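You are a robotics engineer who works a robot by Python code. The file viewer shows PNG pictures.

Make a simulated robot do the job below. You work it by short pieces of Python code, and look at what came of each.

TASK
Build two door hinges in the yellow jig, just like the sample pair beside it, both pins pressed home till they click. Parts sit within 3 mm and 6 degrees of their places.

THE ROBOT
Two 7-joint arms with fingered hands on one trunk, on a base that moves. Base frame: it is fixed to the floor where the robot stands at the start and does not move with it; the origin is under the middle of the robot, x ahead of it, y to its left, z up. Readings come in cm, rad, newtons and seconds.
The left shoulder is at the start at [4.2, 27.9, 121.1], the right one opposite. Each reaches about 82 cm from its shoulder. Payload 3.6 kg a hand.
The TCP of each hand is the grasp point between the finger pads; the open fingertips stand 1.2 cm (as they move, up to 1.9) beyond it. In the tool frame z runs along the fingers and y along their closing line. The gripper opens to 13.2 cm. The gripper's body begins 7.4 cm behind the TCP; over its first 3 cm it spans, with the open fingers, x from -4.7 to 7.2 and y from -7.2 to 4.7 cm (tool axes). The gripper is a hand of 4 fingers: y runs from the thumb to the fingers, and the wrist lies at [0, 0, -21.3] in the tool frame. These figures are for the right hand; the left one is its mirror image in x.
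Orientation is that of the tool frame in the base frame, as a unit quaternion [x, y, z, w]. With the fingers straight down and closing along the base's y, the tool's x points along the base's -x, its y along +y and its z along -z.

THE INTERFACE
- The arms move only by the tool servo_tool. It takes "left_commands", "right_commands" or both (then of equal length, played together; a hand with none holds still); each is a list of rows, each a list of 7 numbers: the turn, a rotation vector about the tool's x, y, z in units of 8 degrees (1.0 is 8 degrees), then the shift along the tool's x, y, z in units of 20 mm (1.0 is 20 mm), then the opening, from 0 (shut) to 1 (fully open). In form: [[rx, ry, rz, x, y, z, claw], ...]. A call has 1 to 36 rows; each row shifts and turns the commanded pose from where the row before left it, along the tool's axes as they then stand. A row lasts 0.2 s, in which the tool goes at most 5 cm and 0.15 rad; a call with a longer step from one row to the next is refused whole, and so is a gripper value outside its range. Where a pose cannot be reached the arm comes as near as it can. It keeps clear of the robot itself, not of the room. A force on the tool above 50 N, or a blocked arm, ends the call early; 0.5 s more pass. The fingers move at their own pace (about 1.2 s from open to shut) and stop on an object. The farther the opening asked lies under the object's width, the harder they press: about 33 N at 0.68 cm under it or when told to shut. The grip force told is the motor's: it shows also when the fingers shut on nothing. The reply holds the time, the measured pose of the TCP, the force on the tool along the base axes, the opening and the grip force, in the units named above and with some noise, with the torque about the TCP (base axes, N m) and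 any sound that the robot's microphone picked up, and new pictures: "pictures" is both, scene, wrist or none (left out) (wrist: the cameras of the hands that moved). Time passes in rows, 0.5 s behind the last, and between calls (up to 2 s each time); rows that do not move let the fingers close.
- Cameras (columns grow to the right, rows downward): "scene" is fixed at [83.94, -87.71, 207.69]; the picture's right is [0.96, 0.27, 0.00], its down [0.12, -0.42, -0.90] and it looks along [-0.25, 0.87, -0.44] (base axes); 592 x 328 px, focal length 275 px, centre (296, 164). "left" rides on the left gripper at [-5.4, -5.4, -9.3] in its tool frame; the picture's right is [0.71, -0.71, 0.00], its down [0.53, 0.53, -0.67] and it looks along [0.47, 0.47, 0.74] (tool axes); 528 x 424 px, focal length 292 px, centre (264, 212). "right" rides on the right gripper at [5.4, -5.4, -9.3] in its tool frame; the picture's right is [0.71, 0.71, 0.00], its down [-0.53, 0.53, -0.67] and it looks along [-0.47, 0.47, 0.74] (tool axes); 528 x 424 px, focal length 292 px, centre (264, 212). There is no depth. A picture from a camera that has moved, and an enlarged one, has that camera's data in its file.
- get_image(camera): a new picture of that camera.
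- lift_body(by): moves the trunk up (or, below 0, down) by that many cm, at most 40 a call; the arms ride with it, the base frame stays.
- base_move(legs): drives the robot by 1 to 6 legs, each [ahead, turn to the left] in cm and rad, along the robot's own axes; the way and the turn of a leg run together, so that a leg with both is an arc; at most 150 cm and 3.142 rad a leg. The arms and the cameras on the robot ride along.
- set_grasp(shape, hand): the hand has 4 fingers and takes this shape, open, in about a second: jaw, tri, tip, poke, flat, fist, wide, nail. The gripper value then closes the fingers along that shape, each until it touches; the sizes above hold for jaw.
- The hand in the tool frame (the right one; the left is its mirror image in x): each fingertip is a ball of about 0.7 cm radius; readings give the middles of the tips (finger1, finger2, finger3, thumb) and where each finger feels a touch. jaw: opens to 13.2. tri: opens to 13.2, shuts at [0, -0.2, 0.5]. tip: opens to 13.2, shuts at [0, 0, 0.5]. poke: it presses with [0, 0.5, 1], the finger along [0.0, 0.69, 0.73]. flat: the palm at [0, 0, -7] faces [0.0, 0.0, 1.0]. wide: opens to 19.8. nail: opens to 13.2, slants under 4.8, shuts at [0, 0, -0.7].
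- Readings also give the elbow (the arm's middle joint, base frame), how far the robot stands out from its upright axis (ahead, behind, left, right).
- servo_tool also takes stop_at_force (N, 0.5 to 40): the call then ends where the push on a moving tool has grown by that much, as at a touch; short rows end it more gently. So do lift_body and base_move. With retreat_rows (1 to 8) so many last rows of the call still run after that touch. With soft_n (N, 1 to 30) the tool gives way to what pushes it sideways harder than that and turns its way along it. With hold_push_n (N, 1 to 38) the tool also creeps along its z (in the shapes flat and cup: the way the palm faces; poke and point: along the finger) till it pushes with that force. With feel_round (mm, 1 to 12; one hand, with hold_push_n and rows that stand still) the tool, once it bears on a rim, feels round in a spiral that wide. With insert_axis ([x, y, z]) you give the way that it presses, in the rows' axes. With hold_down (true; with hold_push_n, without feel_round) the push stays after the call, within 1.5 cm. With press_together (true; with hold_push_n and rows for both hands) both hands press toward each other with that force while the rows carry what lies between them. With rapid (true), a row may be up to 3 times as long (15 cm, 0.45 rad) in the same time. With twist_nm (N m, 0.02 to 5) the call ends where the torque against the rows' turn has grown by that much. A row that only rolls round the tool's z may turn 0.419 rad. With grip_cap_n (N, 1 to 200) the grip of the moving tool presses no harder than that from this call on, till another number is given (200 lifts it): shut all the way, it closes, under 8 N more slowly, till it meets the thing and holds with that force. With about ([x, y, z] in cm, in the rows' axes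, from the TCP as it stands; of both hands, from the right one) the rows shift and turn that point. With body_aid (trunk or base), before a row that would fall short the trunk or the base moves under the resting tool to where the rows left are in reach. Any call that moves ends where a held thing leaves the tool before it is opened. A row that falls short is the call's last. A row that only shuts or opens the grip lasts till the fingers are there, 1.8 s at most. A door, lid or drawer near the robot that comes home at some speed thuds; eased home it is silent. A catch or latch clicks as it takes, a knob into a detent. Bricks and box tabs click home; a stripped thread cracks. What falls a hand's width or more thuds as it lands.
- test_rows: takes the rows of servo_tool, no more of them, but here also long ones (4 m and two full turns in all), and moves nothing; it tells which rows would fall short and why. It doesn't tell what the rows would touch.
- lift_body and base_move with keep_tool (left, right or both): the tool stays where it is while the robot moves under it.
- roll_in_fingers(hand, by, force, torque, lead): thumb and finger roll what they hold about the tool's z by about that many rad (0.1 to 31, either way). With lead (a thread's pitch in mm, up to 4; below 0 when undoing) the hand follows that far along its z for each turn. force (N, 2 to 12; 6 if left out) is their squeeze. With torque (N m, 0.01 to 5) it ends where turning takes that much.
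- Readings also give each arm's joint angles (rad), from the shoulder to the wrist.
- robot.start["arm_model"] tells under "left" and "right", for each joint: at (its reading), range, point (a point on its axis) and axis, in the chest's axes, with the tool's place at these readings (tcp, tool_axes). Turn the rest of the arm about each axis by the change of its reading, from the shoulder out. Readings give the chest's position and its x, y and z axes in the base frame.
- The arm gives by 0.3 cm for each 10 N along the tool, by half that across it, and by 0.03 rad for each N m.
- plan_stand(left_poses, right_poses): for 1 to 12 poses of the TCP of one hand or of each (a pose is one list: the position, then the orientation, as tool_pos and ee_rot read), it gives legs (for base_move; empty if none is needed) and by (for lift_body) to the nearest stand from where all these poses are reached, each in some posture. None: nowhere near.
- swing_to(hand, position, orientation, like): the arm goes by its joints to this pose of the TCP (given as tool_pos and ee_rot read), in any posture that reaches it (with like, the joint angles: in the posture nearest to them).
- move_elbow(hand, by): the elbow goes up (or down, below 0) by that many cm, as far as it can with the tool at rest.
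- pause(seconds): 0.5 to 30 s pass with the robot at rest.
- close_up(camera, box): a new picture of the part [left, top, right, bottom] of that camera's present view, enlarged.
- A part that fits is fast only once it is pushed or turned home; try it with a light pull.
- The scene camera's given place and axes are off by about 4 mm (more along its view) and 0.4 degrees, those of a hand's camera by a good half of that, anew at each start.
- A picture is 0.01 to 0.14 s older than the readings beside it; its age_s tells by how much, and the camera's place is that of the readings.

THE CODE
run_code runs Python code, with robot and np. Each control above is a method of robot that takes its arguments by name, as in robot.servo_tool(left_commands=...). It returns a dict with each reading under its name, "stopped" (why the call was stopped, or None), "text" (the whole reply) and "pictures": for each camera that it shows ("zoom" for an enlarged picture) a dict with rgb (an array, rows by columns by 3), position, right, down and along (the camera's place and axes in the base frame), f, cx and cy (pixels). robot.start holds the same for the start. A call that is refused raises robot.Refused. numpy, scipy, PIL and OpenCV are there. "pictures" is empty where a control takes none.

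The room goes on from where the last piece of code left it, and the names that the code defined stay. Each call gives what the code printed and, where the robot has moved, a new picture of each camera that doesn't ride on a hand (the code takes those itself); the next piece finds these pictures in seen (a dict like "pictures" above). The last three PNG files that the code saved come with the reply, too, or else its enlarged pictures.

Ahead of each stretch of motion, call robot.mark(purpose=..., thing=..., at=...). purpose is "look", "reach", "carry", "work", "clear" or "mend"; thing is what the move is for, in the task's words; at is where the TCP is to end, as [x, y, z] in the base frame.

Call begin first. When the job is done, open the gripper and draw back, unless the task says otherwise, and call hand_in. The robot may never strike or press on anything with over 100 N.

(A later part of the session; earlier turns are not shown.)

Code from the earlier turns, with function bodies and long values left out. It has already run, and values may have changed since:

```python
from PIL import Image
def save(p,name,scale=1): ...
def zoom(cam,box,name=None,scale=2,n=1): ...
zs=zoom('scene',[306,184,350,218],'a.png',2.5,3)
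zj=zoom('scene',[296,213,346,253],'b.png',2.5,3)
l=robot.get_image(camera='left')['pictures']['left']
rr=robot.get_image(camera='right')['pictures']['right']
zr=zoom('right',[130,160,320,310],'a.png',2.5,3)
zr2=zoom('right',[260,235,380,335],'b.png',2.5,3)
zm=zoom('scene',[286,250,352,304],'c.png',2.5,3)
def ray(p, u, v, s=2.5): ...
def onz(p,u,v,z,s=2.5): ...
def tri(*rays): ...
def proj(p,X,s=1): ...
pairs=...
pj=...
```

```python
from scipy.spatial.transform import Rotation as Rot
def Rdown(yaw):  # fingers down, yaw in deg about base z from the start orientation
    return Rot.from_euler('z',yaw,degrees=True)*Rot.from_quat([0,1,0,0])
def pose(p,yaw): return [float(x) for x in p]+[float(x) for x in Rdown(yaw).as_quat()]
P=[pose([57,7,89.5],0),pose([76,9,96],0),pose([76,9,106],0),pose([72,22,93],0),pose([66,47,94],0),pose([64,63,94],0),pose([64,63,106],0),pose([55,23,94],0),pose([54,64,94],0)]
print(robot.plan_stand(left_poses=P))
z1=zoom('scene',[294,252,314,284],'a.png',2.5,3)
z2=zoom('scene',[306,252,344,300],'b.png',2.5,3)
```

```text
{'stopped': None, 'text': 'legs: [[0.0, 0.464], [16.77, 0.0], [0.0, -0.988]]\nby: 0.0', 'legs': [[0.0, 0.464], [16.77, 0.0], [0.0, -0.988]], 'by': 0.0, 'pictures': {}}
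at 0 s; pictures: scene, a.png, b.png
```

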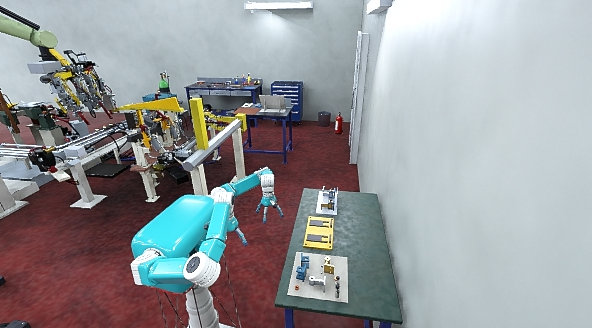

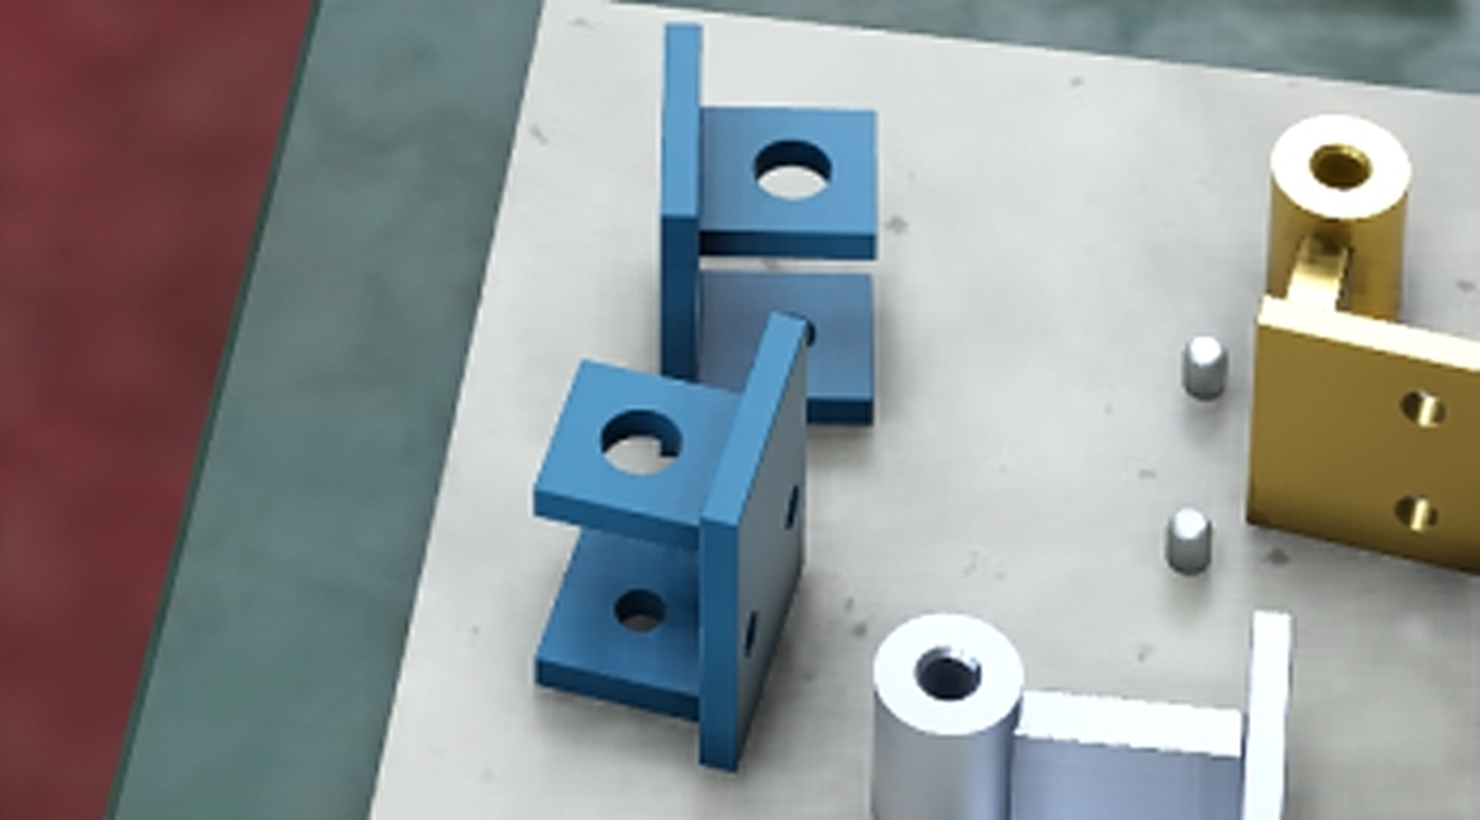

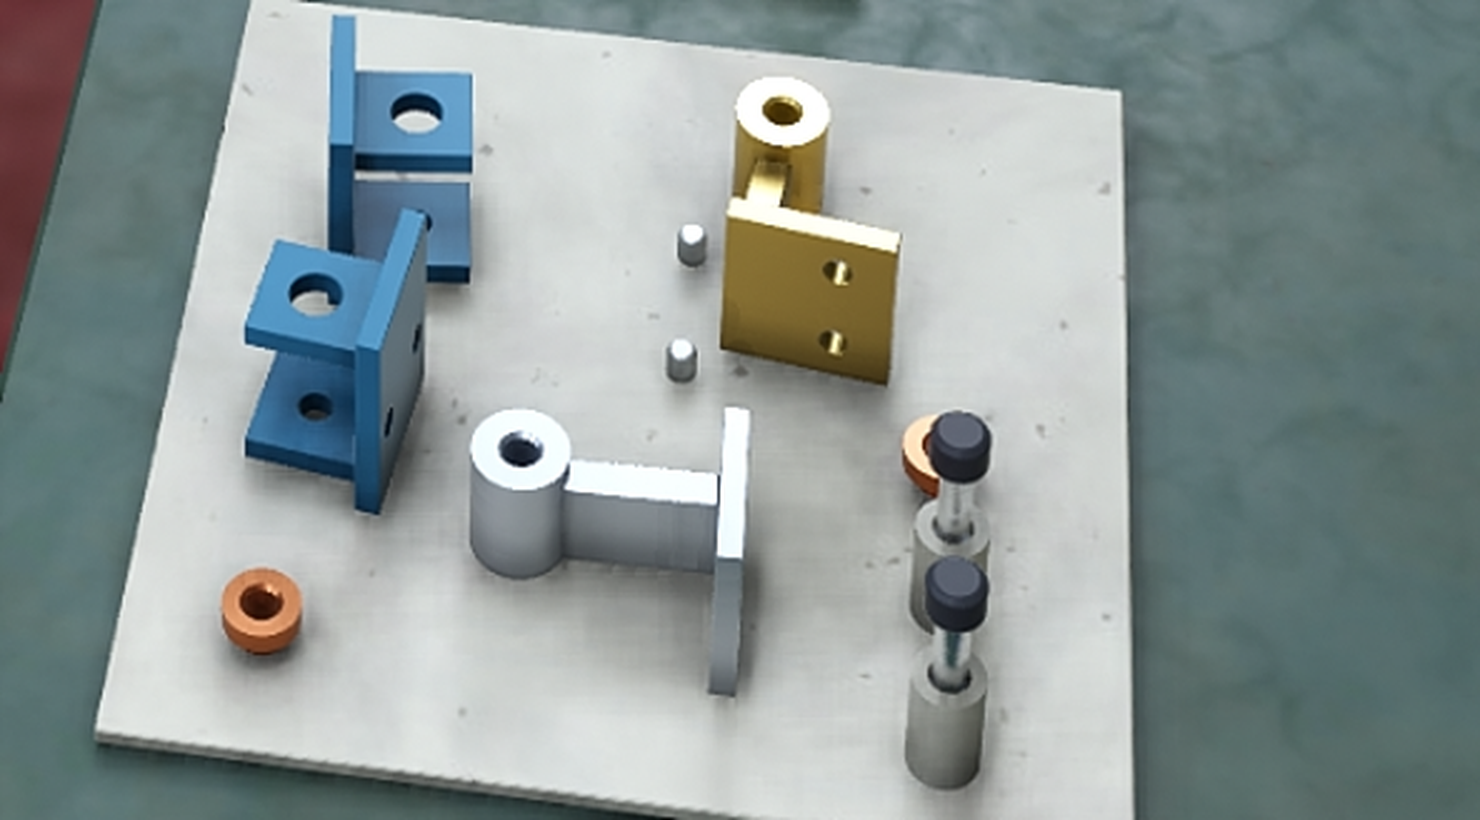

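```python
src = r'''
import numpy as np, cv2
from scipy.spatial.transform import Rotation as Rot
from scipy.optimize import least_squares
from scipy.ndimage import map_coordinates, gaussian_filter
from PIL import Image, ImageDraw
def Rz(a):
    c,s=np.cos(a),np.sin(a); return np.array([[c,-s,0],[s,c,0],[0,0,1.]])
def rv(v): return Rot.from_rotvec(v).as_matrix()
# primitives: ('b',x0,x1,y0,y1,z0,z1) box ; ('c',x,y,r,z0,z1) cylinder ; ('h',x,y,r,z) hole rim
def prims(kind,P):
    g=P
    if kind=='br':
        return [('b',-g['ef'],g['ep'],-g['ew'],g['ew'],0,g['et']),
                ('b',-g['ef'],g['ep'],-g['ew'],g['ew'],g['eh']-g['et'],g['eh']),
                ('b',g['ep'],g['ep']+g['pt'],-g['pw'],g['pw'],0,g['ph']),
                ('h',0,0,g['r1'],g['eh']),('h',0,0,g['r2'],g['et'])]
    if kind in('gold','silver'):
        y0,y1=(-g['l0'],g['l1']) if kind=='silver' else (-g['l1'],g['l0'])
        return [('c',0,0,g['rb'],0,g['hb']),
                ('b',-g['L'],-g['rb']*0.9,-g['wt'],g['wt'],g['hw0'],g['hw']),
                ('b',-g['L']-g['lt'],-g['L'],y0,y1,0,g['lh']),
                ('h',0,0,g['rh'],g['hb'])]
    if kind=='bush':
        return [('c',0,0,g['bs'],0,g['bl']),('c',0,0,g['bf'],g['bl'],g['bh']),('h',0,0,g['bi'],g['bh'])]
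    if kind=='holder':
        return [('c',0,0,g['hr'],0,g['hh'])]
    if kind=='pin':  # origin under the head
        return [('c',0,0,g['pr'],-g['pl'],0),('c',0,0,g['phr'],0,g['phh']-0.15),('h',0,0,g['phr2'],g['phh'])]
    if kind=='mat':
        return [('b',0,g['mw'],0,g['ml'],-g['mt'],0)]
    if kind=='jig': # origin: near -y corner of the top face
        out=[('b',0,g['jw'],0,g['jl'],-g['jt'],0)]
        for yc in (g['jy1'],g['jy2']):
            out+=[('b',g['jx0'],g['jx1'],yc-g['jpw'],yc+g['jpw'],0,g['jph']),
                  ('b',g['jx1'],g['jx2'],yc-g['jpw'],yc-g['jri'],0,g['jph']),
                  ('b',g['jx1'],g['jx2'],yc+g['jri'],yc+g['jpw'],0,g['jph']),
                  ('b',g['jx3'],g['jx4'],yc-g['jsw'],yc+g['jsw'],0,g['jsh'])]
        return out
def objpose(o,P):
    # o: dict(kind,name,on) ; free objects have name.x/.y/.a, z from 'z' function
    n=o['name']
    t=np.array([P[n+'.x'],P[n+'.y'],o['z'](P)]); R=Rz(P.get(n+'.a',0.))
    if n+'.rx' in P: R=rv([P[n+'.rx'],P[n+'.ry'],0])@R
    return R,t
def campose(v,P):
    p=v['p']; R=np.stack([p['right'],p['down'],p['along']],1).astype(float)
    U,_,Vt=np.linalg.svd(R); R=U@Vt; t=np.array(p['position'],float)
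    for k in (v['cam'],v.get('shot')):
        if k is None or k+'.0' not in P: continue
        d=np.array([P[k+'.%d'%i] for i in range(6)])
        t=t+R@d[:3]; R=R@rv(d[3:])
    return R,t
def project(v,cp,X):
    R,t=cp; Y=(X-t)@R; p=v['p']
    return np.stack([p['cx']+p['f']*Y[...,0]/Y[...,2],p['cy']+p['f']*Y[...,1]/Y[...,2]],-1)
def corner(pr,code):
    if pr[0]=='b': return np.array([pr[1+code[0]],pr[3+code[1]],pr[5+code[2]]],float)
    if pr[0]=='c': return np.array([pr[1],pr[2],pr[4+code[0]]],float)
    return np.array([pr[1],pr[2],pr[4]],float)
BE=[]
for ax in range(3):
    for i in (0,1):
        for j in (0,1):
            a=[0,0,0]; o=[k for k in range(3) if k!=ax]; a[o[0]]=i;a[o[1]]=j; b=list(a); b[ax]=1; BE.append((tuple(a),tuple(b)))
def edgepts(pr,e,s,camloc):
    # local points of edge e of a primitive at parameters s
    if pr[0]=='b':
        a,b=corner(pr,BE[e][0]),corner(pr,BE[e][1]); return a+np.outer(s,b-a)
    x,y,r=pr[1:4]
    if pr[0]=='h' or e<2:
        z=pr[4+e]; return np.stack([x+r*np.cos(2*np.pi*s),y+r*np.sin(2*np.pi*s),z+0*s],1)
    dx,dy=camloc[0]-x,camloc[1]-y; D=np.hypot(dx,dy); a=np.arctan2(dy,dx)+(1 if e==2 else -1)*np.arccos(min(r/D,1))
    return np.stack([x+r*np.cos(a)+0*s,y+r*np.sin(a)+0*s,pr[4]+s*(pr[5]-pr[4])],1)
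def nedges(pr): return {'b':12,'c':4,'h':1}[pr[0]]
def hidden(pr,c,X,eps=0.02):
    # is the segment from camera c to X (local) blocked by the shrunk primitive
    d=X-c
    if pr[0]=='h': return np.zeros(len(X),bool)
    with np.errstate(all='ignore'):
        if pr[0]=='b':
            lo=np.array(pr[1::2])+eps; hi=np.array(pr[2::2])-eps
            t0=(lo-c)/d; t1=(hi-c)/d
            tn=np.minimum(t0,t1).max(1); tf=np.maximum(t0,t1).min(1)
        else:
            x,y,r,z0,z1=pr[1:]; r=r-eps
            ox,oy=c[0]-x,c[1]-y; A=d[:,0]**2+d[:,1]**2; B=ox*d[:,0]+oy*d[:,1]; C=ox*ox+oy*oy-r*r
            disc=B*B-A*C; sq=np.sqrt(np.maximum(disc,0))
            ta=(z0+eps-c[2])/d[:,2]; tb=(z1-eps-c[2])/d[:,2]
            tn=np.maximum((-B-sq)/A,np.minimum(ta,tb)); tf=np.minimum((-B+sq)/A,np.maximum(ta,tb)); tf[disc<=0]=-1
    return (tn<tf)&(tn<1)&(tf>0)
def getpose(o,v,P):
    return o['pose'](v,P) if 'pose' in o else objpose(o,P)
def visible(v,P,step=5,only=None):
    cp=campose(v,P); H,W=v['p']['rgb'].shape[:2]; out=[]
    allp=[]
    for o in v['objs']:
        R,t=getpose(o,v,P); allp.append((o,R,t,prims(o['kind'],P)))
    for o,R,t,prs in allp:
        if only is not None and o['name'] not in only: continue
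        cl=(cp[1]-t)@R
        for i,pr in enumerate(prs):
            for e in range(nedges(pr)):
                Xw=edgepts(pr,e,np.linspace(0,1,9),cl)@R.T+t
                if (((Xw-cp[1])@cp[0])[:,2]<1).any(): continue
                uv=project(v,cp,Xw); ln=np.linalg.norm(np.diff(uv,axis=0),axis=1).sum()
                n=int(min(ln/step,400))
                if n<2: continue
                s=(np.arange(n)+.5)/n
                if pr[0]=='b': s=s[(s*ln>2.5)&((1-s)*ln>2.5)]
                if len(s)==0: continue
                X=edgepts(pr,e,s,cl)@R.T+t; uv=project(v,cp,X)
                ok=(uv[:,0]>3)&(uv[:,0]<W-3)&(uv[:,1]>3)&(uv[:,1]<H-3)
                if not ok.any(): continue
                for o2,R2,t2,prs2 in allp:
                    c2=(cp[1]-t2)@R2; X2=(X-t2)@R2
                    for p2 in prs2: ok&=~hidden(p2,c2,X2)
                if v.get('mask') is not None:
                    iu=np.clip(uv.astype(int),0,[W-1,H-1]); ok&=~v['mask'][iu[:,1],iu[:,0]]
                if not ok.any(): continue
                s=s[ok]; uv=uv[ok]
                tg=project(v,cp,edgepts(pr,e,s+1e-3,cl)@R.T+t)-uv; tg/=np.linalg.norm(tg,axis=1)[:,None]
                out.append(dict(o=o,i=i,e=e,s=s,uv=uv,n=np.stack([-tg[:,1],tg[:,0]],1)))
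    return out
def overlay(v,P,name=None,scale=2.5,matches=None,only=None):
    im=Image.fromarray(v['p']['rgb']); im=im.resize((int(im.width*scale),int(im.height*scale)),Image.BICUBIC); d=ImageDraw.Draw(im)
    for E in visible(v,P,step=2.5,only=only):
        for u in E['uv']*scale: d.ellipse([u[0]-1,u[1]-1,u[0]+.6,u[1]+.6],fill=(255,0,0))
    for E in matches or []:
        for u in E['m']*scale: d.ellipse([u[0]-1,u[1]-1,u[0]+.6,u[1]+.6],fill=(0,255,0))
    if name: im.save(name)
    return im
def match(v,P,rad=4,step=5,only=None,thr=2.5):
    if 'g' not in v: v['g']=[gaussian_filter(v['p']['rgb'][...,c].astype(float),0.7) for c in range(3)]
    out=[]; k=np.arange(-rad-1,rad+1.01,0.25)
    for E in visible(v,P,step,only):
        tg=np.stack([E['n'][:,1],-E['n'][:,0]],1); prof=0
        for off in (-1.2,0,1.2):
            q=(E['uv']+off*tg)[:,None,:]+k[None,:,None]*E['n'][:,None,:]-0.5
            prof=prof+np.stack([map_coordinates(g,[q[...,1],q[...,0]],order=1,mode='nearest') for g in v['g']],-1)/3
        gr=np.linalg.norm(prof[:,4:]-prof[:,:-4],axis=-1)/1.7; kk=k[2:-2]
        pk=np.zeros_like(gr,bool); pk[:,1:-1]=(gr[:,1:-1]>=gr[:,:-2])&(gr[:,1:-1]>gr[:,2:])
        sc=np.where(pk&(gr>thr),np.sqrt(gr)*np.exp(-.5*(kk/(0.7*rad))**2),0); j=sc.argmax(1); ar=np.arange(len(j))
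        ok=(sc[ar,j]>0)&(np.abs(kk[j])<=rad)
        if ok.sum()<max(1,0.3*len(ok)): continue
        w=np.exp(-.5*((kk[None]-kk[j][:,None])/0.8)**2)*gr**2; dd=(w*kk).sum(1)/(w.sum(1)+1e-9)
        out.append(dict(o=E['o'],i=E['i'],e=E['e'],s=E['s'][ok],n=E['n'][ok],m=(E['uv']+dd[:,None]*E['n'])[ok]))
    return out
def resid_view(v,P):
    cp=campose(v,P); r=[]; cache={}
    def get(o):
        if o['name'] not in cache:
            R,t=getpose(o,v,P); cache[o['name']]=(R,t,prims(o['kind'],P),(cp[1]-t)@R)
        return cache[o['name']]
    for o,i,code,uv in v.get('pts',[]):
        R,t,prs,cl=get(o); r.append((project(v,cp,R@corner(prs[i],code)+t)-uv)/v.get('psig',1.))
    for E in v.get('M',[]):
        R,t,prs,cl=get(E['o']); uv=project(v,cp,edgepts(prs[E['i']],E['e'],E['s'],cl)@R.T+t)
        r.append(((uv-E['m'])*E['n']).sum(1)/v.get('sig',1.))
    return np.concatenate(r) if r else np.zeros(0)
class Spy(dict):
    def __init__(s,d): super().__init__(d); s.used=set()
    def __getitem__(s,k): s.used.add(k); return super().__getitem__(k)
    def get(s,k,d=None): s.used.add(k); return super().get(k,d)
def solve(views,P,free,prior,iters=4,c=1.0,verbose=True):
    free=list(free); ix={k:i for i,k in enumerate(free)}; n=len(free)
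    for it in range(iters):
        A=np.eye(n)*1e-6; b=np.zeros(n); st=[]
        for v in views:
            sp=Spy(P); r=resid_view(v,sp)
            if len(r)==0: st.append(None); continue
            ks=[k for k in sp.used if k in ix]; J=np.zeros((len(r),len(ks)))
            for j,k in enumerate(ks):
                x=P[k]; P[k]=x+1e-5; J[:,j]=(resid_view(v,P)-r)/1e-5; P[k]=x
            w=1/(1+(r/c)**2); ii=[ix[k] for k in ks]
            A[np.ix_(ii,ii)]+=J.T@(J*w[:,None]); b[ii]+=J.T@(w*r); st.append((len(r),round(float(np.median(np.abs(r))*v.get('sig',1.)),2)))
        for k,(m,s) in prior.items():
            if k in ix: A[ix[k],ix[k]]+=1/s**2; b[ix[k]]+=(P[k]-m)/s**2
        dx=np.linalg.solve(A,-b)
        for k in free: P[k]+=dx[ix[k]]
    if verbose: print(st)
    sd=np.sqrt(np.diag(np.linalg.inv(A)))
    return dict(zip(free,sd))
'''
open('fit.py','w').write(src)
exec(src)
P=dict(ef=1.7,ep=2.0,ew=1.8,et=.8,eh=5.7,pt=.7,pw=3.,ph=7.,r1=.8,r2=.5,
 rb=1.35,hb=4.,L=5.7,wt=.5,hw0=0.,hw=3.2,lt=.7,l0=.5,l1=4.5,lh=6.,rh=.6,
 bs=.75,bl=.8,bf=1.15,bh=1.6,bi=.6,hr=1.05,hh=3.5,pr=.45,pl=7.,phr=.8,phh=1.5,phr2=.65,
 mw=30.1,ml=30.8,mt=.4,jw=17.6,jl=31.,jt=1.4,jy1=7.8,jy2=23.2,jx0=1.4,jx1=10.8,jx2=14.5,jpw=3.1,jph=.8,jri=1.95,jx3=15.5,jx4=16.5,jsw=3.1,jsh=2.4,zm=88.2,zj=88.6)
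DIMS=[k for k in P if k not in('zm','zj')]
OB={}
def addobj(name,kind,x,y,a,z):
    OB[name]=dict(name=name,kind=kind,z=z); P[name+'.x']=x; P[name+'.y']=y
    if a is not None: P[name+'.a']=np.radians(a)
onmat=lambda P:P['zm']
addobj('mat','mat',53.35,2.26,6.6,onmat); addobj('jig','jig',52.76,37.93,7,lambda P:P['zj'])
addobj('A','br',56.76,14.86,0,onmat); addobj('B','br',58.02,23.22,194,onmat)
addobj('S','silver',63.89,12.3,190,onmat); addobj('G','gold',69.22,28.35,95,onmat)
addobj('b1','bush',57.23,6.75,None,onmat); addobj('b2','bush',75,18,None,onmat)
addobj('h1','holder',77,8,None,onmat); addobj('h2','holder',76.5,13,None,onmat)
P['pz']=7.
addobj('p1','pin',77,8,None,lambda P:P['zm']+P['pz']); addobj('p2','pin',76.5,13,None,lambda P:P['zm']+P['pz'])
PR={}
def addcam(k,sp,sr):
    for i in range(6): P[k+'.%d'%i]=0.; PR[k+'.%d'%i]=(0.,sp if i<3 else sr)
addcam('scene',.45,np.radians(.4)); addcam('right',.25,np.radians(.25)); addcam('left',.25,np.radians(.25)); PR['scene.2']=(0,.8)
objs0=list(OB.values())
def V(p,cam,pts=(),objs=None,shot=None,s=2.5):
    return dict(p=p,cam=cam,shot=shot,objs=list(objs or objs0),pts=[(OB[o],i,c,np.array(uv)/s) for o,i,c,uv in pts])
vz1=V(z1,'scene',[('A',1,(0,0,1),(535,487)),('A',1,(0,1,1),(583,359)),('A',1,(0,0,0),(535,514)),('A',0,(0,0,1),(536,659)),('A',0,(0,0,0),(536,684)),
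 ('A',2,(0,0,1),(703,517)),('A',2,(1,0,1),(738,525)),('A',2,(0,1,1),(774,312)),('A',2,(1,1,1),(806,320)),('A',2,(0,0,0),(700,764)),('A',2,(1,0,0),(737,772)),('A',3,(),(642,441)),('A',4,(),(640,610)),
 ('B',2,(1,1,1),(662,214)),('B',2,(0,1,1),(697,215)),('B',2,(1,0,1),(666,24)),('B',2,(0,0,1),(701,25)),('B',1,(0,1,1),(877,232)),('B',1,(0,0,1),(876,111)),('B',1,(0,1,0),(877,259)),('B',0,(0,1,1),(873,399)),('B',0,(0,1,0),(873,423)),('B',3,(),(793,169))])
vzm=V(zm,'scene',[('mat',0,(0,0,1),(258,681)),('mat',0,(0,1,1),(398,28)),('mat',0,(1,1,1),(1170,110)),('mat',0,(1,0,1),(1181,802)),
 ('b1',2,(),(406,566)),('S',3,(),(636,429)),('G',3,(),(869,128)),('S',0,(0,),(633,506)),
 ('S',2,(0,1,1),(834,526)),('S',2,(1,1,1),(811,525)),('S',2,(0,0,1),(840,394)),('S',2,(1,0,1),(817,393)),('S',2,(0,1,0),(827,648)),('S',2,(1,1,0),(805,646)),
 ('S',1,(0,1,1),(808,478)),('S',1,(0,0,1),(810,451)),('S',1,(0,1,0),(806,538)),
 ('G',2,(0,0,1),(971,254)),('G',2,(1,0,1),(975,239)),('G',2,(0,1,1),(820,222)),('G',2,(0,0,0),(962,372)),('G',2,(0,1,0),(814,340)),
 ('b2',2,(),(1010,428)),('h1',0,(0,),(1011,700)),('h1',0,(1,),(1016,632)),('h2',0,(1,),(1019,500)),('p1',2,(),(1024,546)),('p2',2,(),(1027,415))])
vzr=V(zr,'right',[('A',1,(0,0,1),(681,456)),('A',1,(0,1,1),(780,522)),('A',1,(0,0,0),(682,440)),('A',1,(1,0,1),(589,531)),('A',1,(1,1,1),(692,593)),('A',0,(0,0,1),(697,337)),('A',0,(0,1,1),(789,401)),('A',0,(0,0,0),(698,323)),
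 ('A',2,(0,0,1),(551,549)),('A',2,(1,0,1),(535,564)),('A',2,(0,1,1),(711,644)),('A',2,(1,1,1),(694,659)),('A',2,(0,0,0),(583,375)),('A',3,(),(686,526)),('A',4,(),(701,404)),
 ('B',2,(1,1,1),(838,632)),('B',2,(0,1,1),(823,647)),('B',2,(1,0,1),(1007,696)),('B',2,(0,0,1),(993,711)),('B',2,(1,1,0),(845,456)),('B',2,(1,0,0),(1000,520)),('B',1,(0,1,1),(793,692)),('B',1,(0,0,1),(895,732)),('B',3,(),(873,680)),
 ('mat',0,(0,0,1),(418,60)),('mat',0,(0,1,1),(1270,554)),('mat',0,(1,1,1),(735,968)),('b1',2,(),(460,276)),('S',3,(),(464,560)),('G',3,(),(755,858)),
 ('G',2,(1,0,1),(514,893)),('G',2,(0,0,1),(497,885)),('G',2,(0,1,1),(602,818)),('G',2,(0,1,0),(620,675)),('b2',2,(),(401,760)),('h1',0,(0,),(127,620))])
vzj=V(zj,'scene',[('jig',0,(0,0,1),(377,677)),('jig',0,(1,0,1),(970,738)),('jig',0,(0,1,1),(490,69)),('jig',0,(1,1,1),(1005,114)),('jig',0,(0,0,0),(378,709)),
 ('jig',1,(0,0,1),(442,556)),('jig',1,(0,1,1),(463,428)),('jig',1,(0,0,0),(442,574)),('jig',1,(1,1,1),(761,457)),('jig',1,(1,0,1),(751,586)),('jig',2,(1,0,1),(874,599)),('jig',2,(1,1,1),(876,577)),('jig',3,(1,1,1),(884,469)),
 ('jig',4,(0,0,1),(909,569)),('jig',4,(1,0,1),(944,571)),('jig',4,(0,1,1),(919,437)),('jig',4,(0,0,0),(907,624)),
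 ('jig',5,(0,0,1),(497,243)),('jig',5,(0,1,1),(516,133)),('jig',7,(1,1,1),(908,169)),('jig',8,(0,0,1),(932,249)),('jig',8,(1,1,1),(972,139))])
vzr2=V(zr2,'right',[('jig',0,(0,0,1),(625,240)),('jig',0,(1,0,1),(128,597)),('jig',1,(0,0,1),(735,381)),('jig',1,(0,1,1),(915,472)),('jig',4,(0,0,1),(324,706)),('jig',4,(1,0,1),(297,724)),('jig',4,(0,1,1),(503,783)),('jig',2,(1,1,1),(380,651)),('jig',3,(1,1,1),(526,715)),('jig',8,(0,0,1),(752,893))])
for k in P:
    if k not in PR: PR[k]=(P[k],2.0 if k in DIMS else 20)
PR['hw0']=(0,.01); PR['pz']=(7,1)
views0=[vz1,vzm,vzr,vzj,vzr2]
sd=solve(views0,P,list(P),PR,iters=6,c=3); sd=solve(views0,P,list(P),PR,iters=4,c=1)
def show(keys=None,sd=None):
    print(', '.join('%s=%.2f'%(k,np.degrees(P[k]) if (k.endswith('.a') or k[-2:] in('.3','.4','.5') or k[-3:] in ('.rx','.ry')) else P[k]) for k in (keys or P)))
show()
overlay(vzm,P,'a.png'); overlay(vzr,P,'b.png'); overlay(vzj,P,'c.png');
```

```text
[(46, 0.21), (56, 0.14), (72, 0.31), (44, 0.24), (20, 0.25)]
[(46, 0.24), (56, 0.13), (72, 0.29), (44, 0.2), (20, 0.23)]
ef=1.79, ep=2.04, ew=1.76, et=0.73, eh=5.57, pt=0.74, pw=2.77, ph=6.96, r1=0.80, r2=0.50, rb=1.35, hb=3.83, L=5.97, wt=0.56, hw0=0.00, hw=2.89, lt=0.76, l0=0.48, l1=4.87, lh=5.75, rh=0.60, bs=0.75, bl=0.80, bf=1.15, bh=1.39, bi=0.60, hr=1.05, hh=3.24, pr=0.45, pl=7.00, phr=0.80, phh=1.48, phr2=0.65, mw=30.02, ml=30.06, mt=0.40, jw=17.49, jl=29.98, jt=1.26, jy1=7.54, jy2=22.56, jx0=1.35, jx1=10.68, jx2=14.43, jpw=2.94, jph=0.80, jri=1.93, jx3=15.46, jx4=16.48, jsw=2.98, jsh=2.21, zm=88.40, zj=89.11, mat.x=52.80, mat.y=1.64, mat.a=7.25, jig.x=51.98, jig.y=36.52, jig.a=7.24, A.x=56.10, A.y=14.16, A.a=-0.04, B.x=57.26, B.y=22.30, B.a=194.00, S.x=63.20, S.y=11.66, S.a=189.65, G.x=68.35, G.y=27.35, G.a=89.40, b1.x=56.62, b1.y=6.17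, b2.x=75.24, b2.y=17.35, h1.x=76.82, h1.y=7.65, h2.x=76.12, h2.y=12.83, pz=6.99, p1.x=76.88, p1.y=6.57, p2.x=76.23, p2.y=11.70, scene.0=-0.06, scene.1=0.25, scene.2=-0.37, scene.3=-0.23, scene.4=-0.35, scene.5=0.18, right.0=0.05, right.1=0.07, right.2=-0.01, right.3=0.10, right.4=0.10, right.5=0.12, left.0=0.00, left.1=0.00, left.2=0.00, left.3=0.00, left.4=0.00, left.5=0.00
at 0 s; pictures: a.png, b.png, c.png
```

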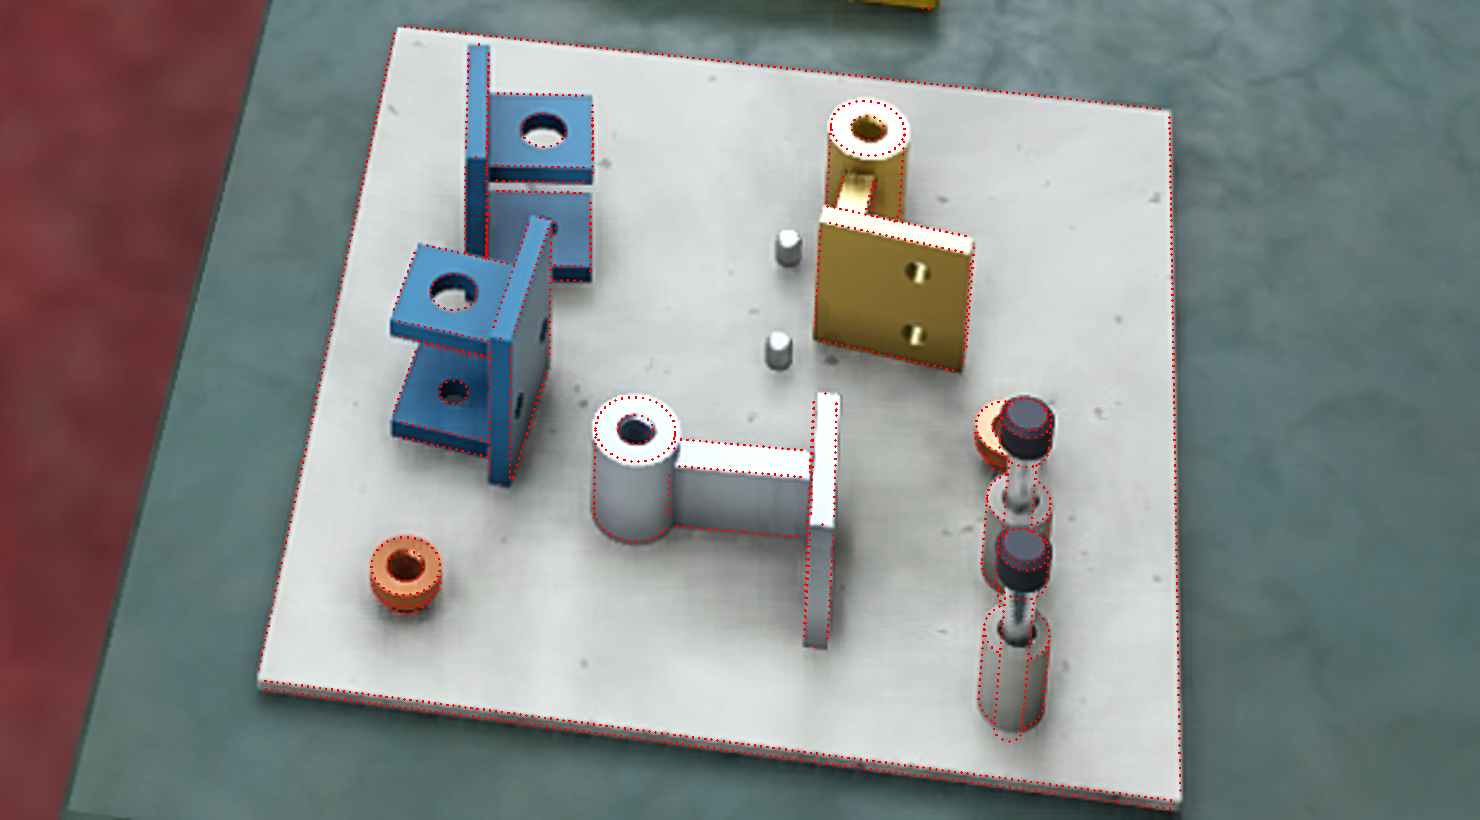

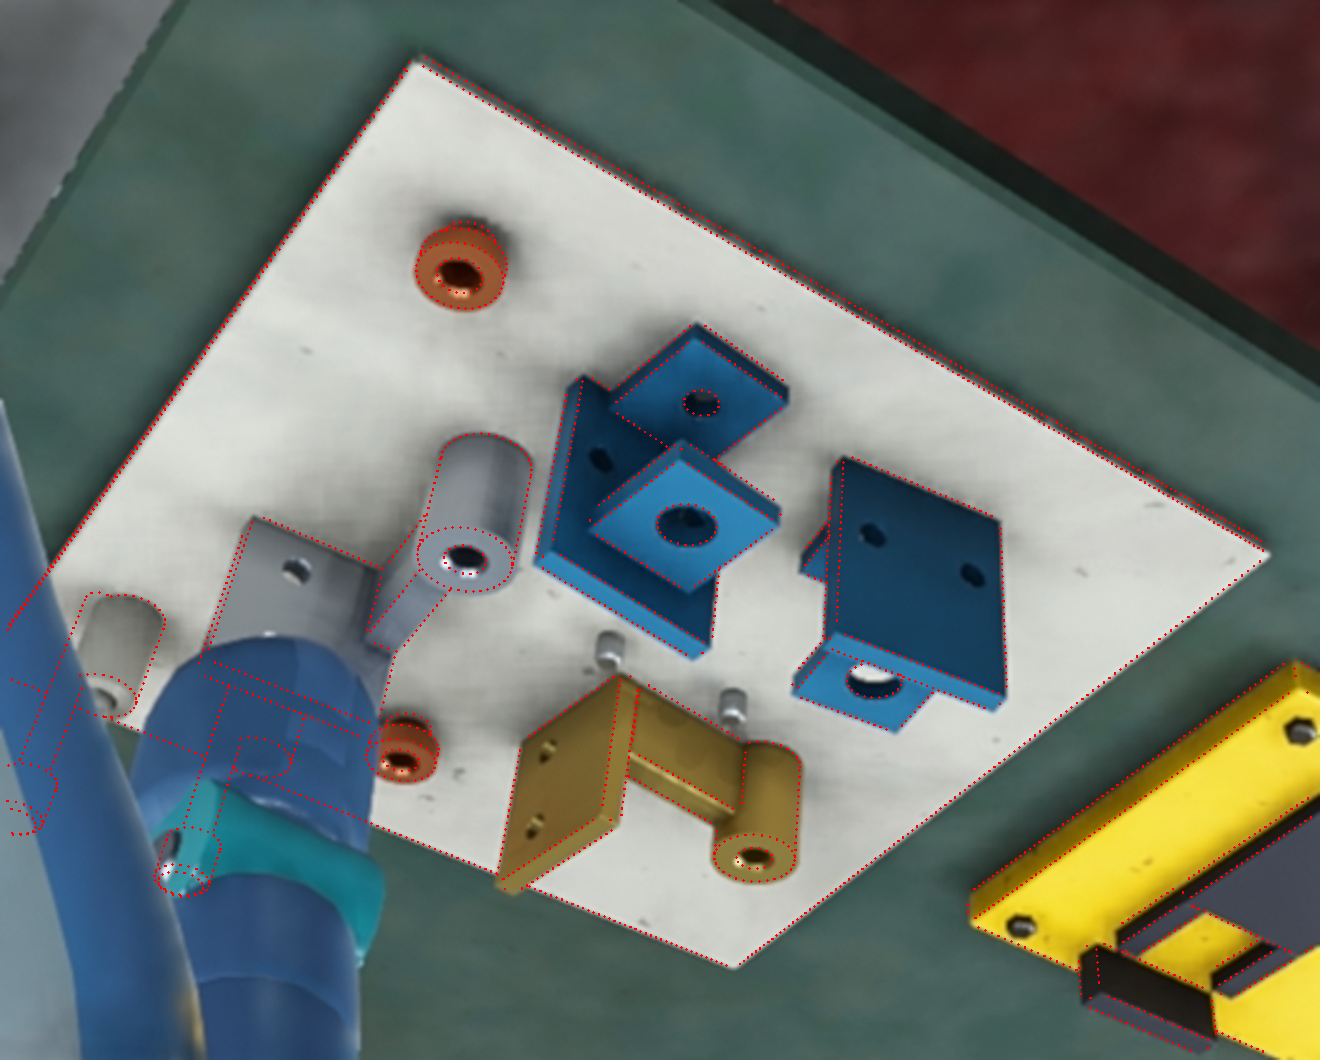

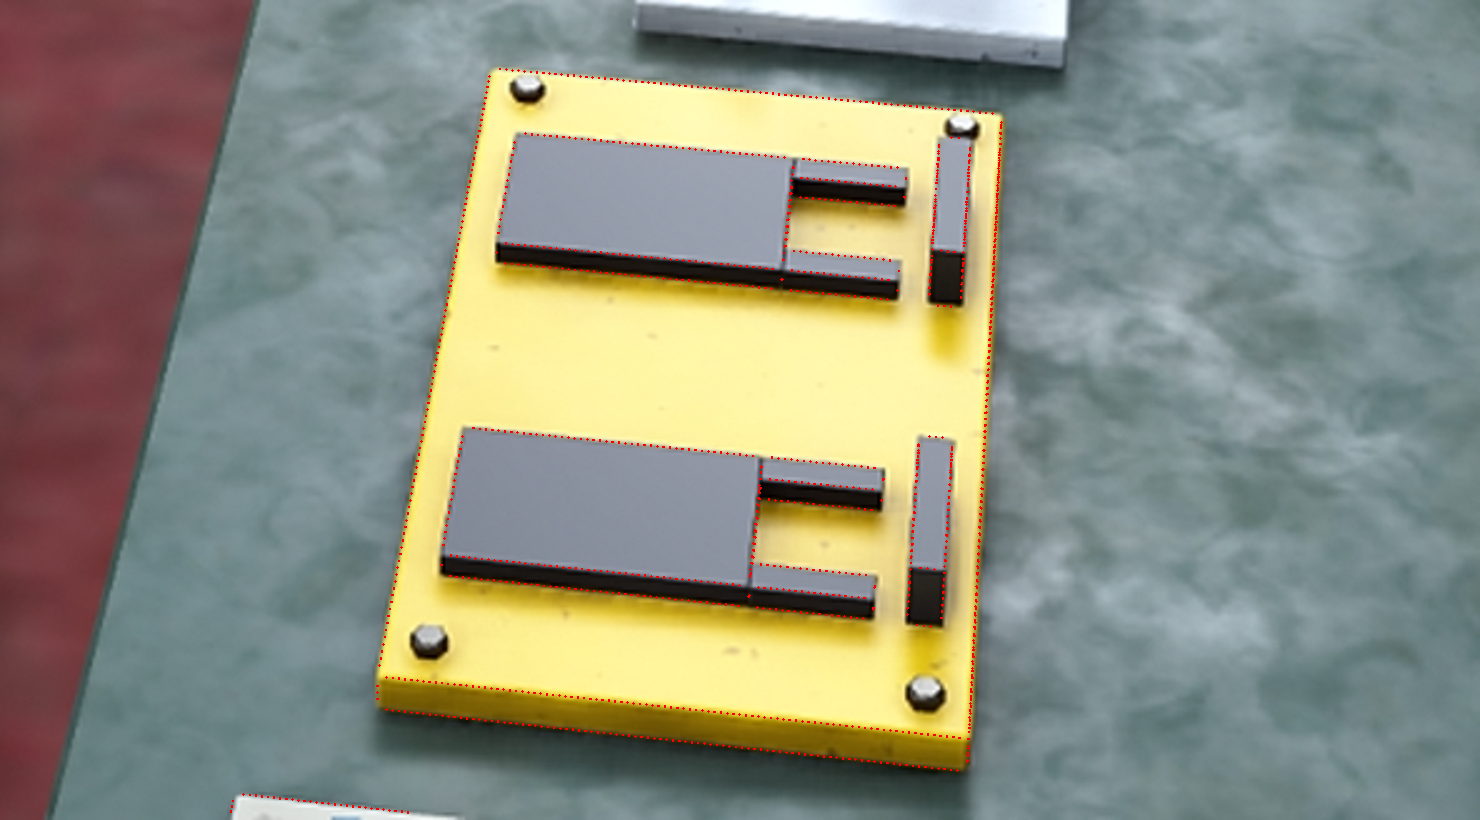

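```python
# pins sit on the holders' axes
for a,b in(('p1','h1'),('p2','h2')):
    OB[a]['pose']=(lambda b:lambda v,P:(np.eye(3),np.array([P[b+'.x'],P[b+'.y'],P['zm']+P['pz']])))(b)
P['pz']=5.7; PR['pz']=(5.7,1); P['pl']=5.7
sd=solve(views0,P,list(P),PR,iters=3,c=1); show(['pz','h1.x','h1.y','h2.x','h2.y','hh'])
# sample
P['zs']=89.1
for nm,uv in(('sA',(807,412)),('sB',(826,152))):
    X=onz(zs,*uv,89.1+6.2); print(X)
addobj('sA','br',58.5,81,7.2,lambda P:P['zs']); addobj('sB','br',57.3,90,7.2,lambda P:P['zs'])
def addrel(name,kind,par,zf,a=None):
    P[name+'.a']=0.
    OB[name]=dict(name=name,kind=kind,pose=lambda v,P:(Rz(P[par+'.a']+P[name+'.a']),np.array([P[par+'.x'],P[par+'.y'],zf(P)])))
P['spz']=6.3
addrel('sG','gold','sA',lambda P:P['zs']+P['et']+.07); addrel('sS','silver','sB',lambda P:P['zs']+P['et']+.07)
for n_,par in(('1','sA'),('2','sB')):
    addrel('sb'+n_,'bush',par,lambda P:P['zs']+P['eh']-P['bl']); addrel('sp'+n_,'pin',par,lambda P:P['zs']+P['spz'])
sobjs=[OB[k] for k in('sA','sB','sG','sS','sb1','sb2','sp1','sp2')]
vzs=V(zs,'scene',[('sA',2,(0,0,1),(874,447)),('sA',2,(1,0,1),(896,448)),('sA',2,(1,1,1),(902,347)),('sA',2,(0,0,0),(862,640)),('sA',2,(1,0,0),(886,641)),('sA',1,(0,0,1),(745,457)),('sA',0,(0,0,0),(737,609)),
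 ('sB',2,(0,0,1),(889,183)),('sB',2,(1,1,1),(918,94)),('sB',1,(0,0,1),(768,195)),('sB',0,(0,0,0),(761,339)),('sp1',2,(),(808,377)),('sp2',2,(),(828,120)),
 ('sG',2,(0,0,0),(564,632)),('sG',2,(0,0,1),(570,470)),('sS',2,(0,0,0),(608,288)),('sS',2,(0,1,1),(624,53))],objs=sobjs)
fr=['sA.x','sA.y','sA.a','sB.x','sB.y','sB.a','spz','sG.a','sS.a']
solve([vzs],P,fr,{},iters=6,c=2); show(fr)
overlay(vzs,P,'a.png')
save(l,'b.png',2.5); save(rr,'c.png',2.5)
print('leg',onz(rr,757-528,45,0,1),onz(rr,910-528,172,0,1))
```

```text
[(46, 0.24), (56, 0.13), (72, 0.29), (44, 0.2), (20, 0.22)]
pz=5.70, h1.x=76.81, h1.y=7.65, h2.x=76.12, h2.y=12.84, hh=3.23
[62.07 82.71 95.3 ]
[60.18 97.97 95.3 ]
[(34, 0.21)]
sA.x=61.10, sA.y=80.28, sA.a=7.82, sB.x=59.21, sB.y=95.22, sB.a=7.44, spz=5.92, sG.a=-1.53, sS.a=0.98
leg [53.57  0.99  0.  ] [41.66 99.3   0.  ]
at 0 s; pictures: a.png, b.png, c.png
```

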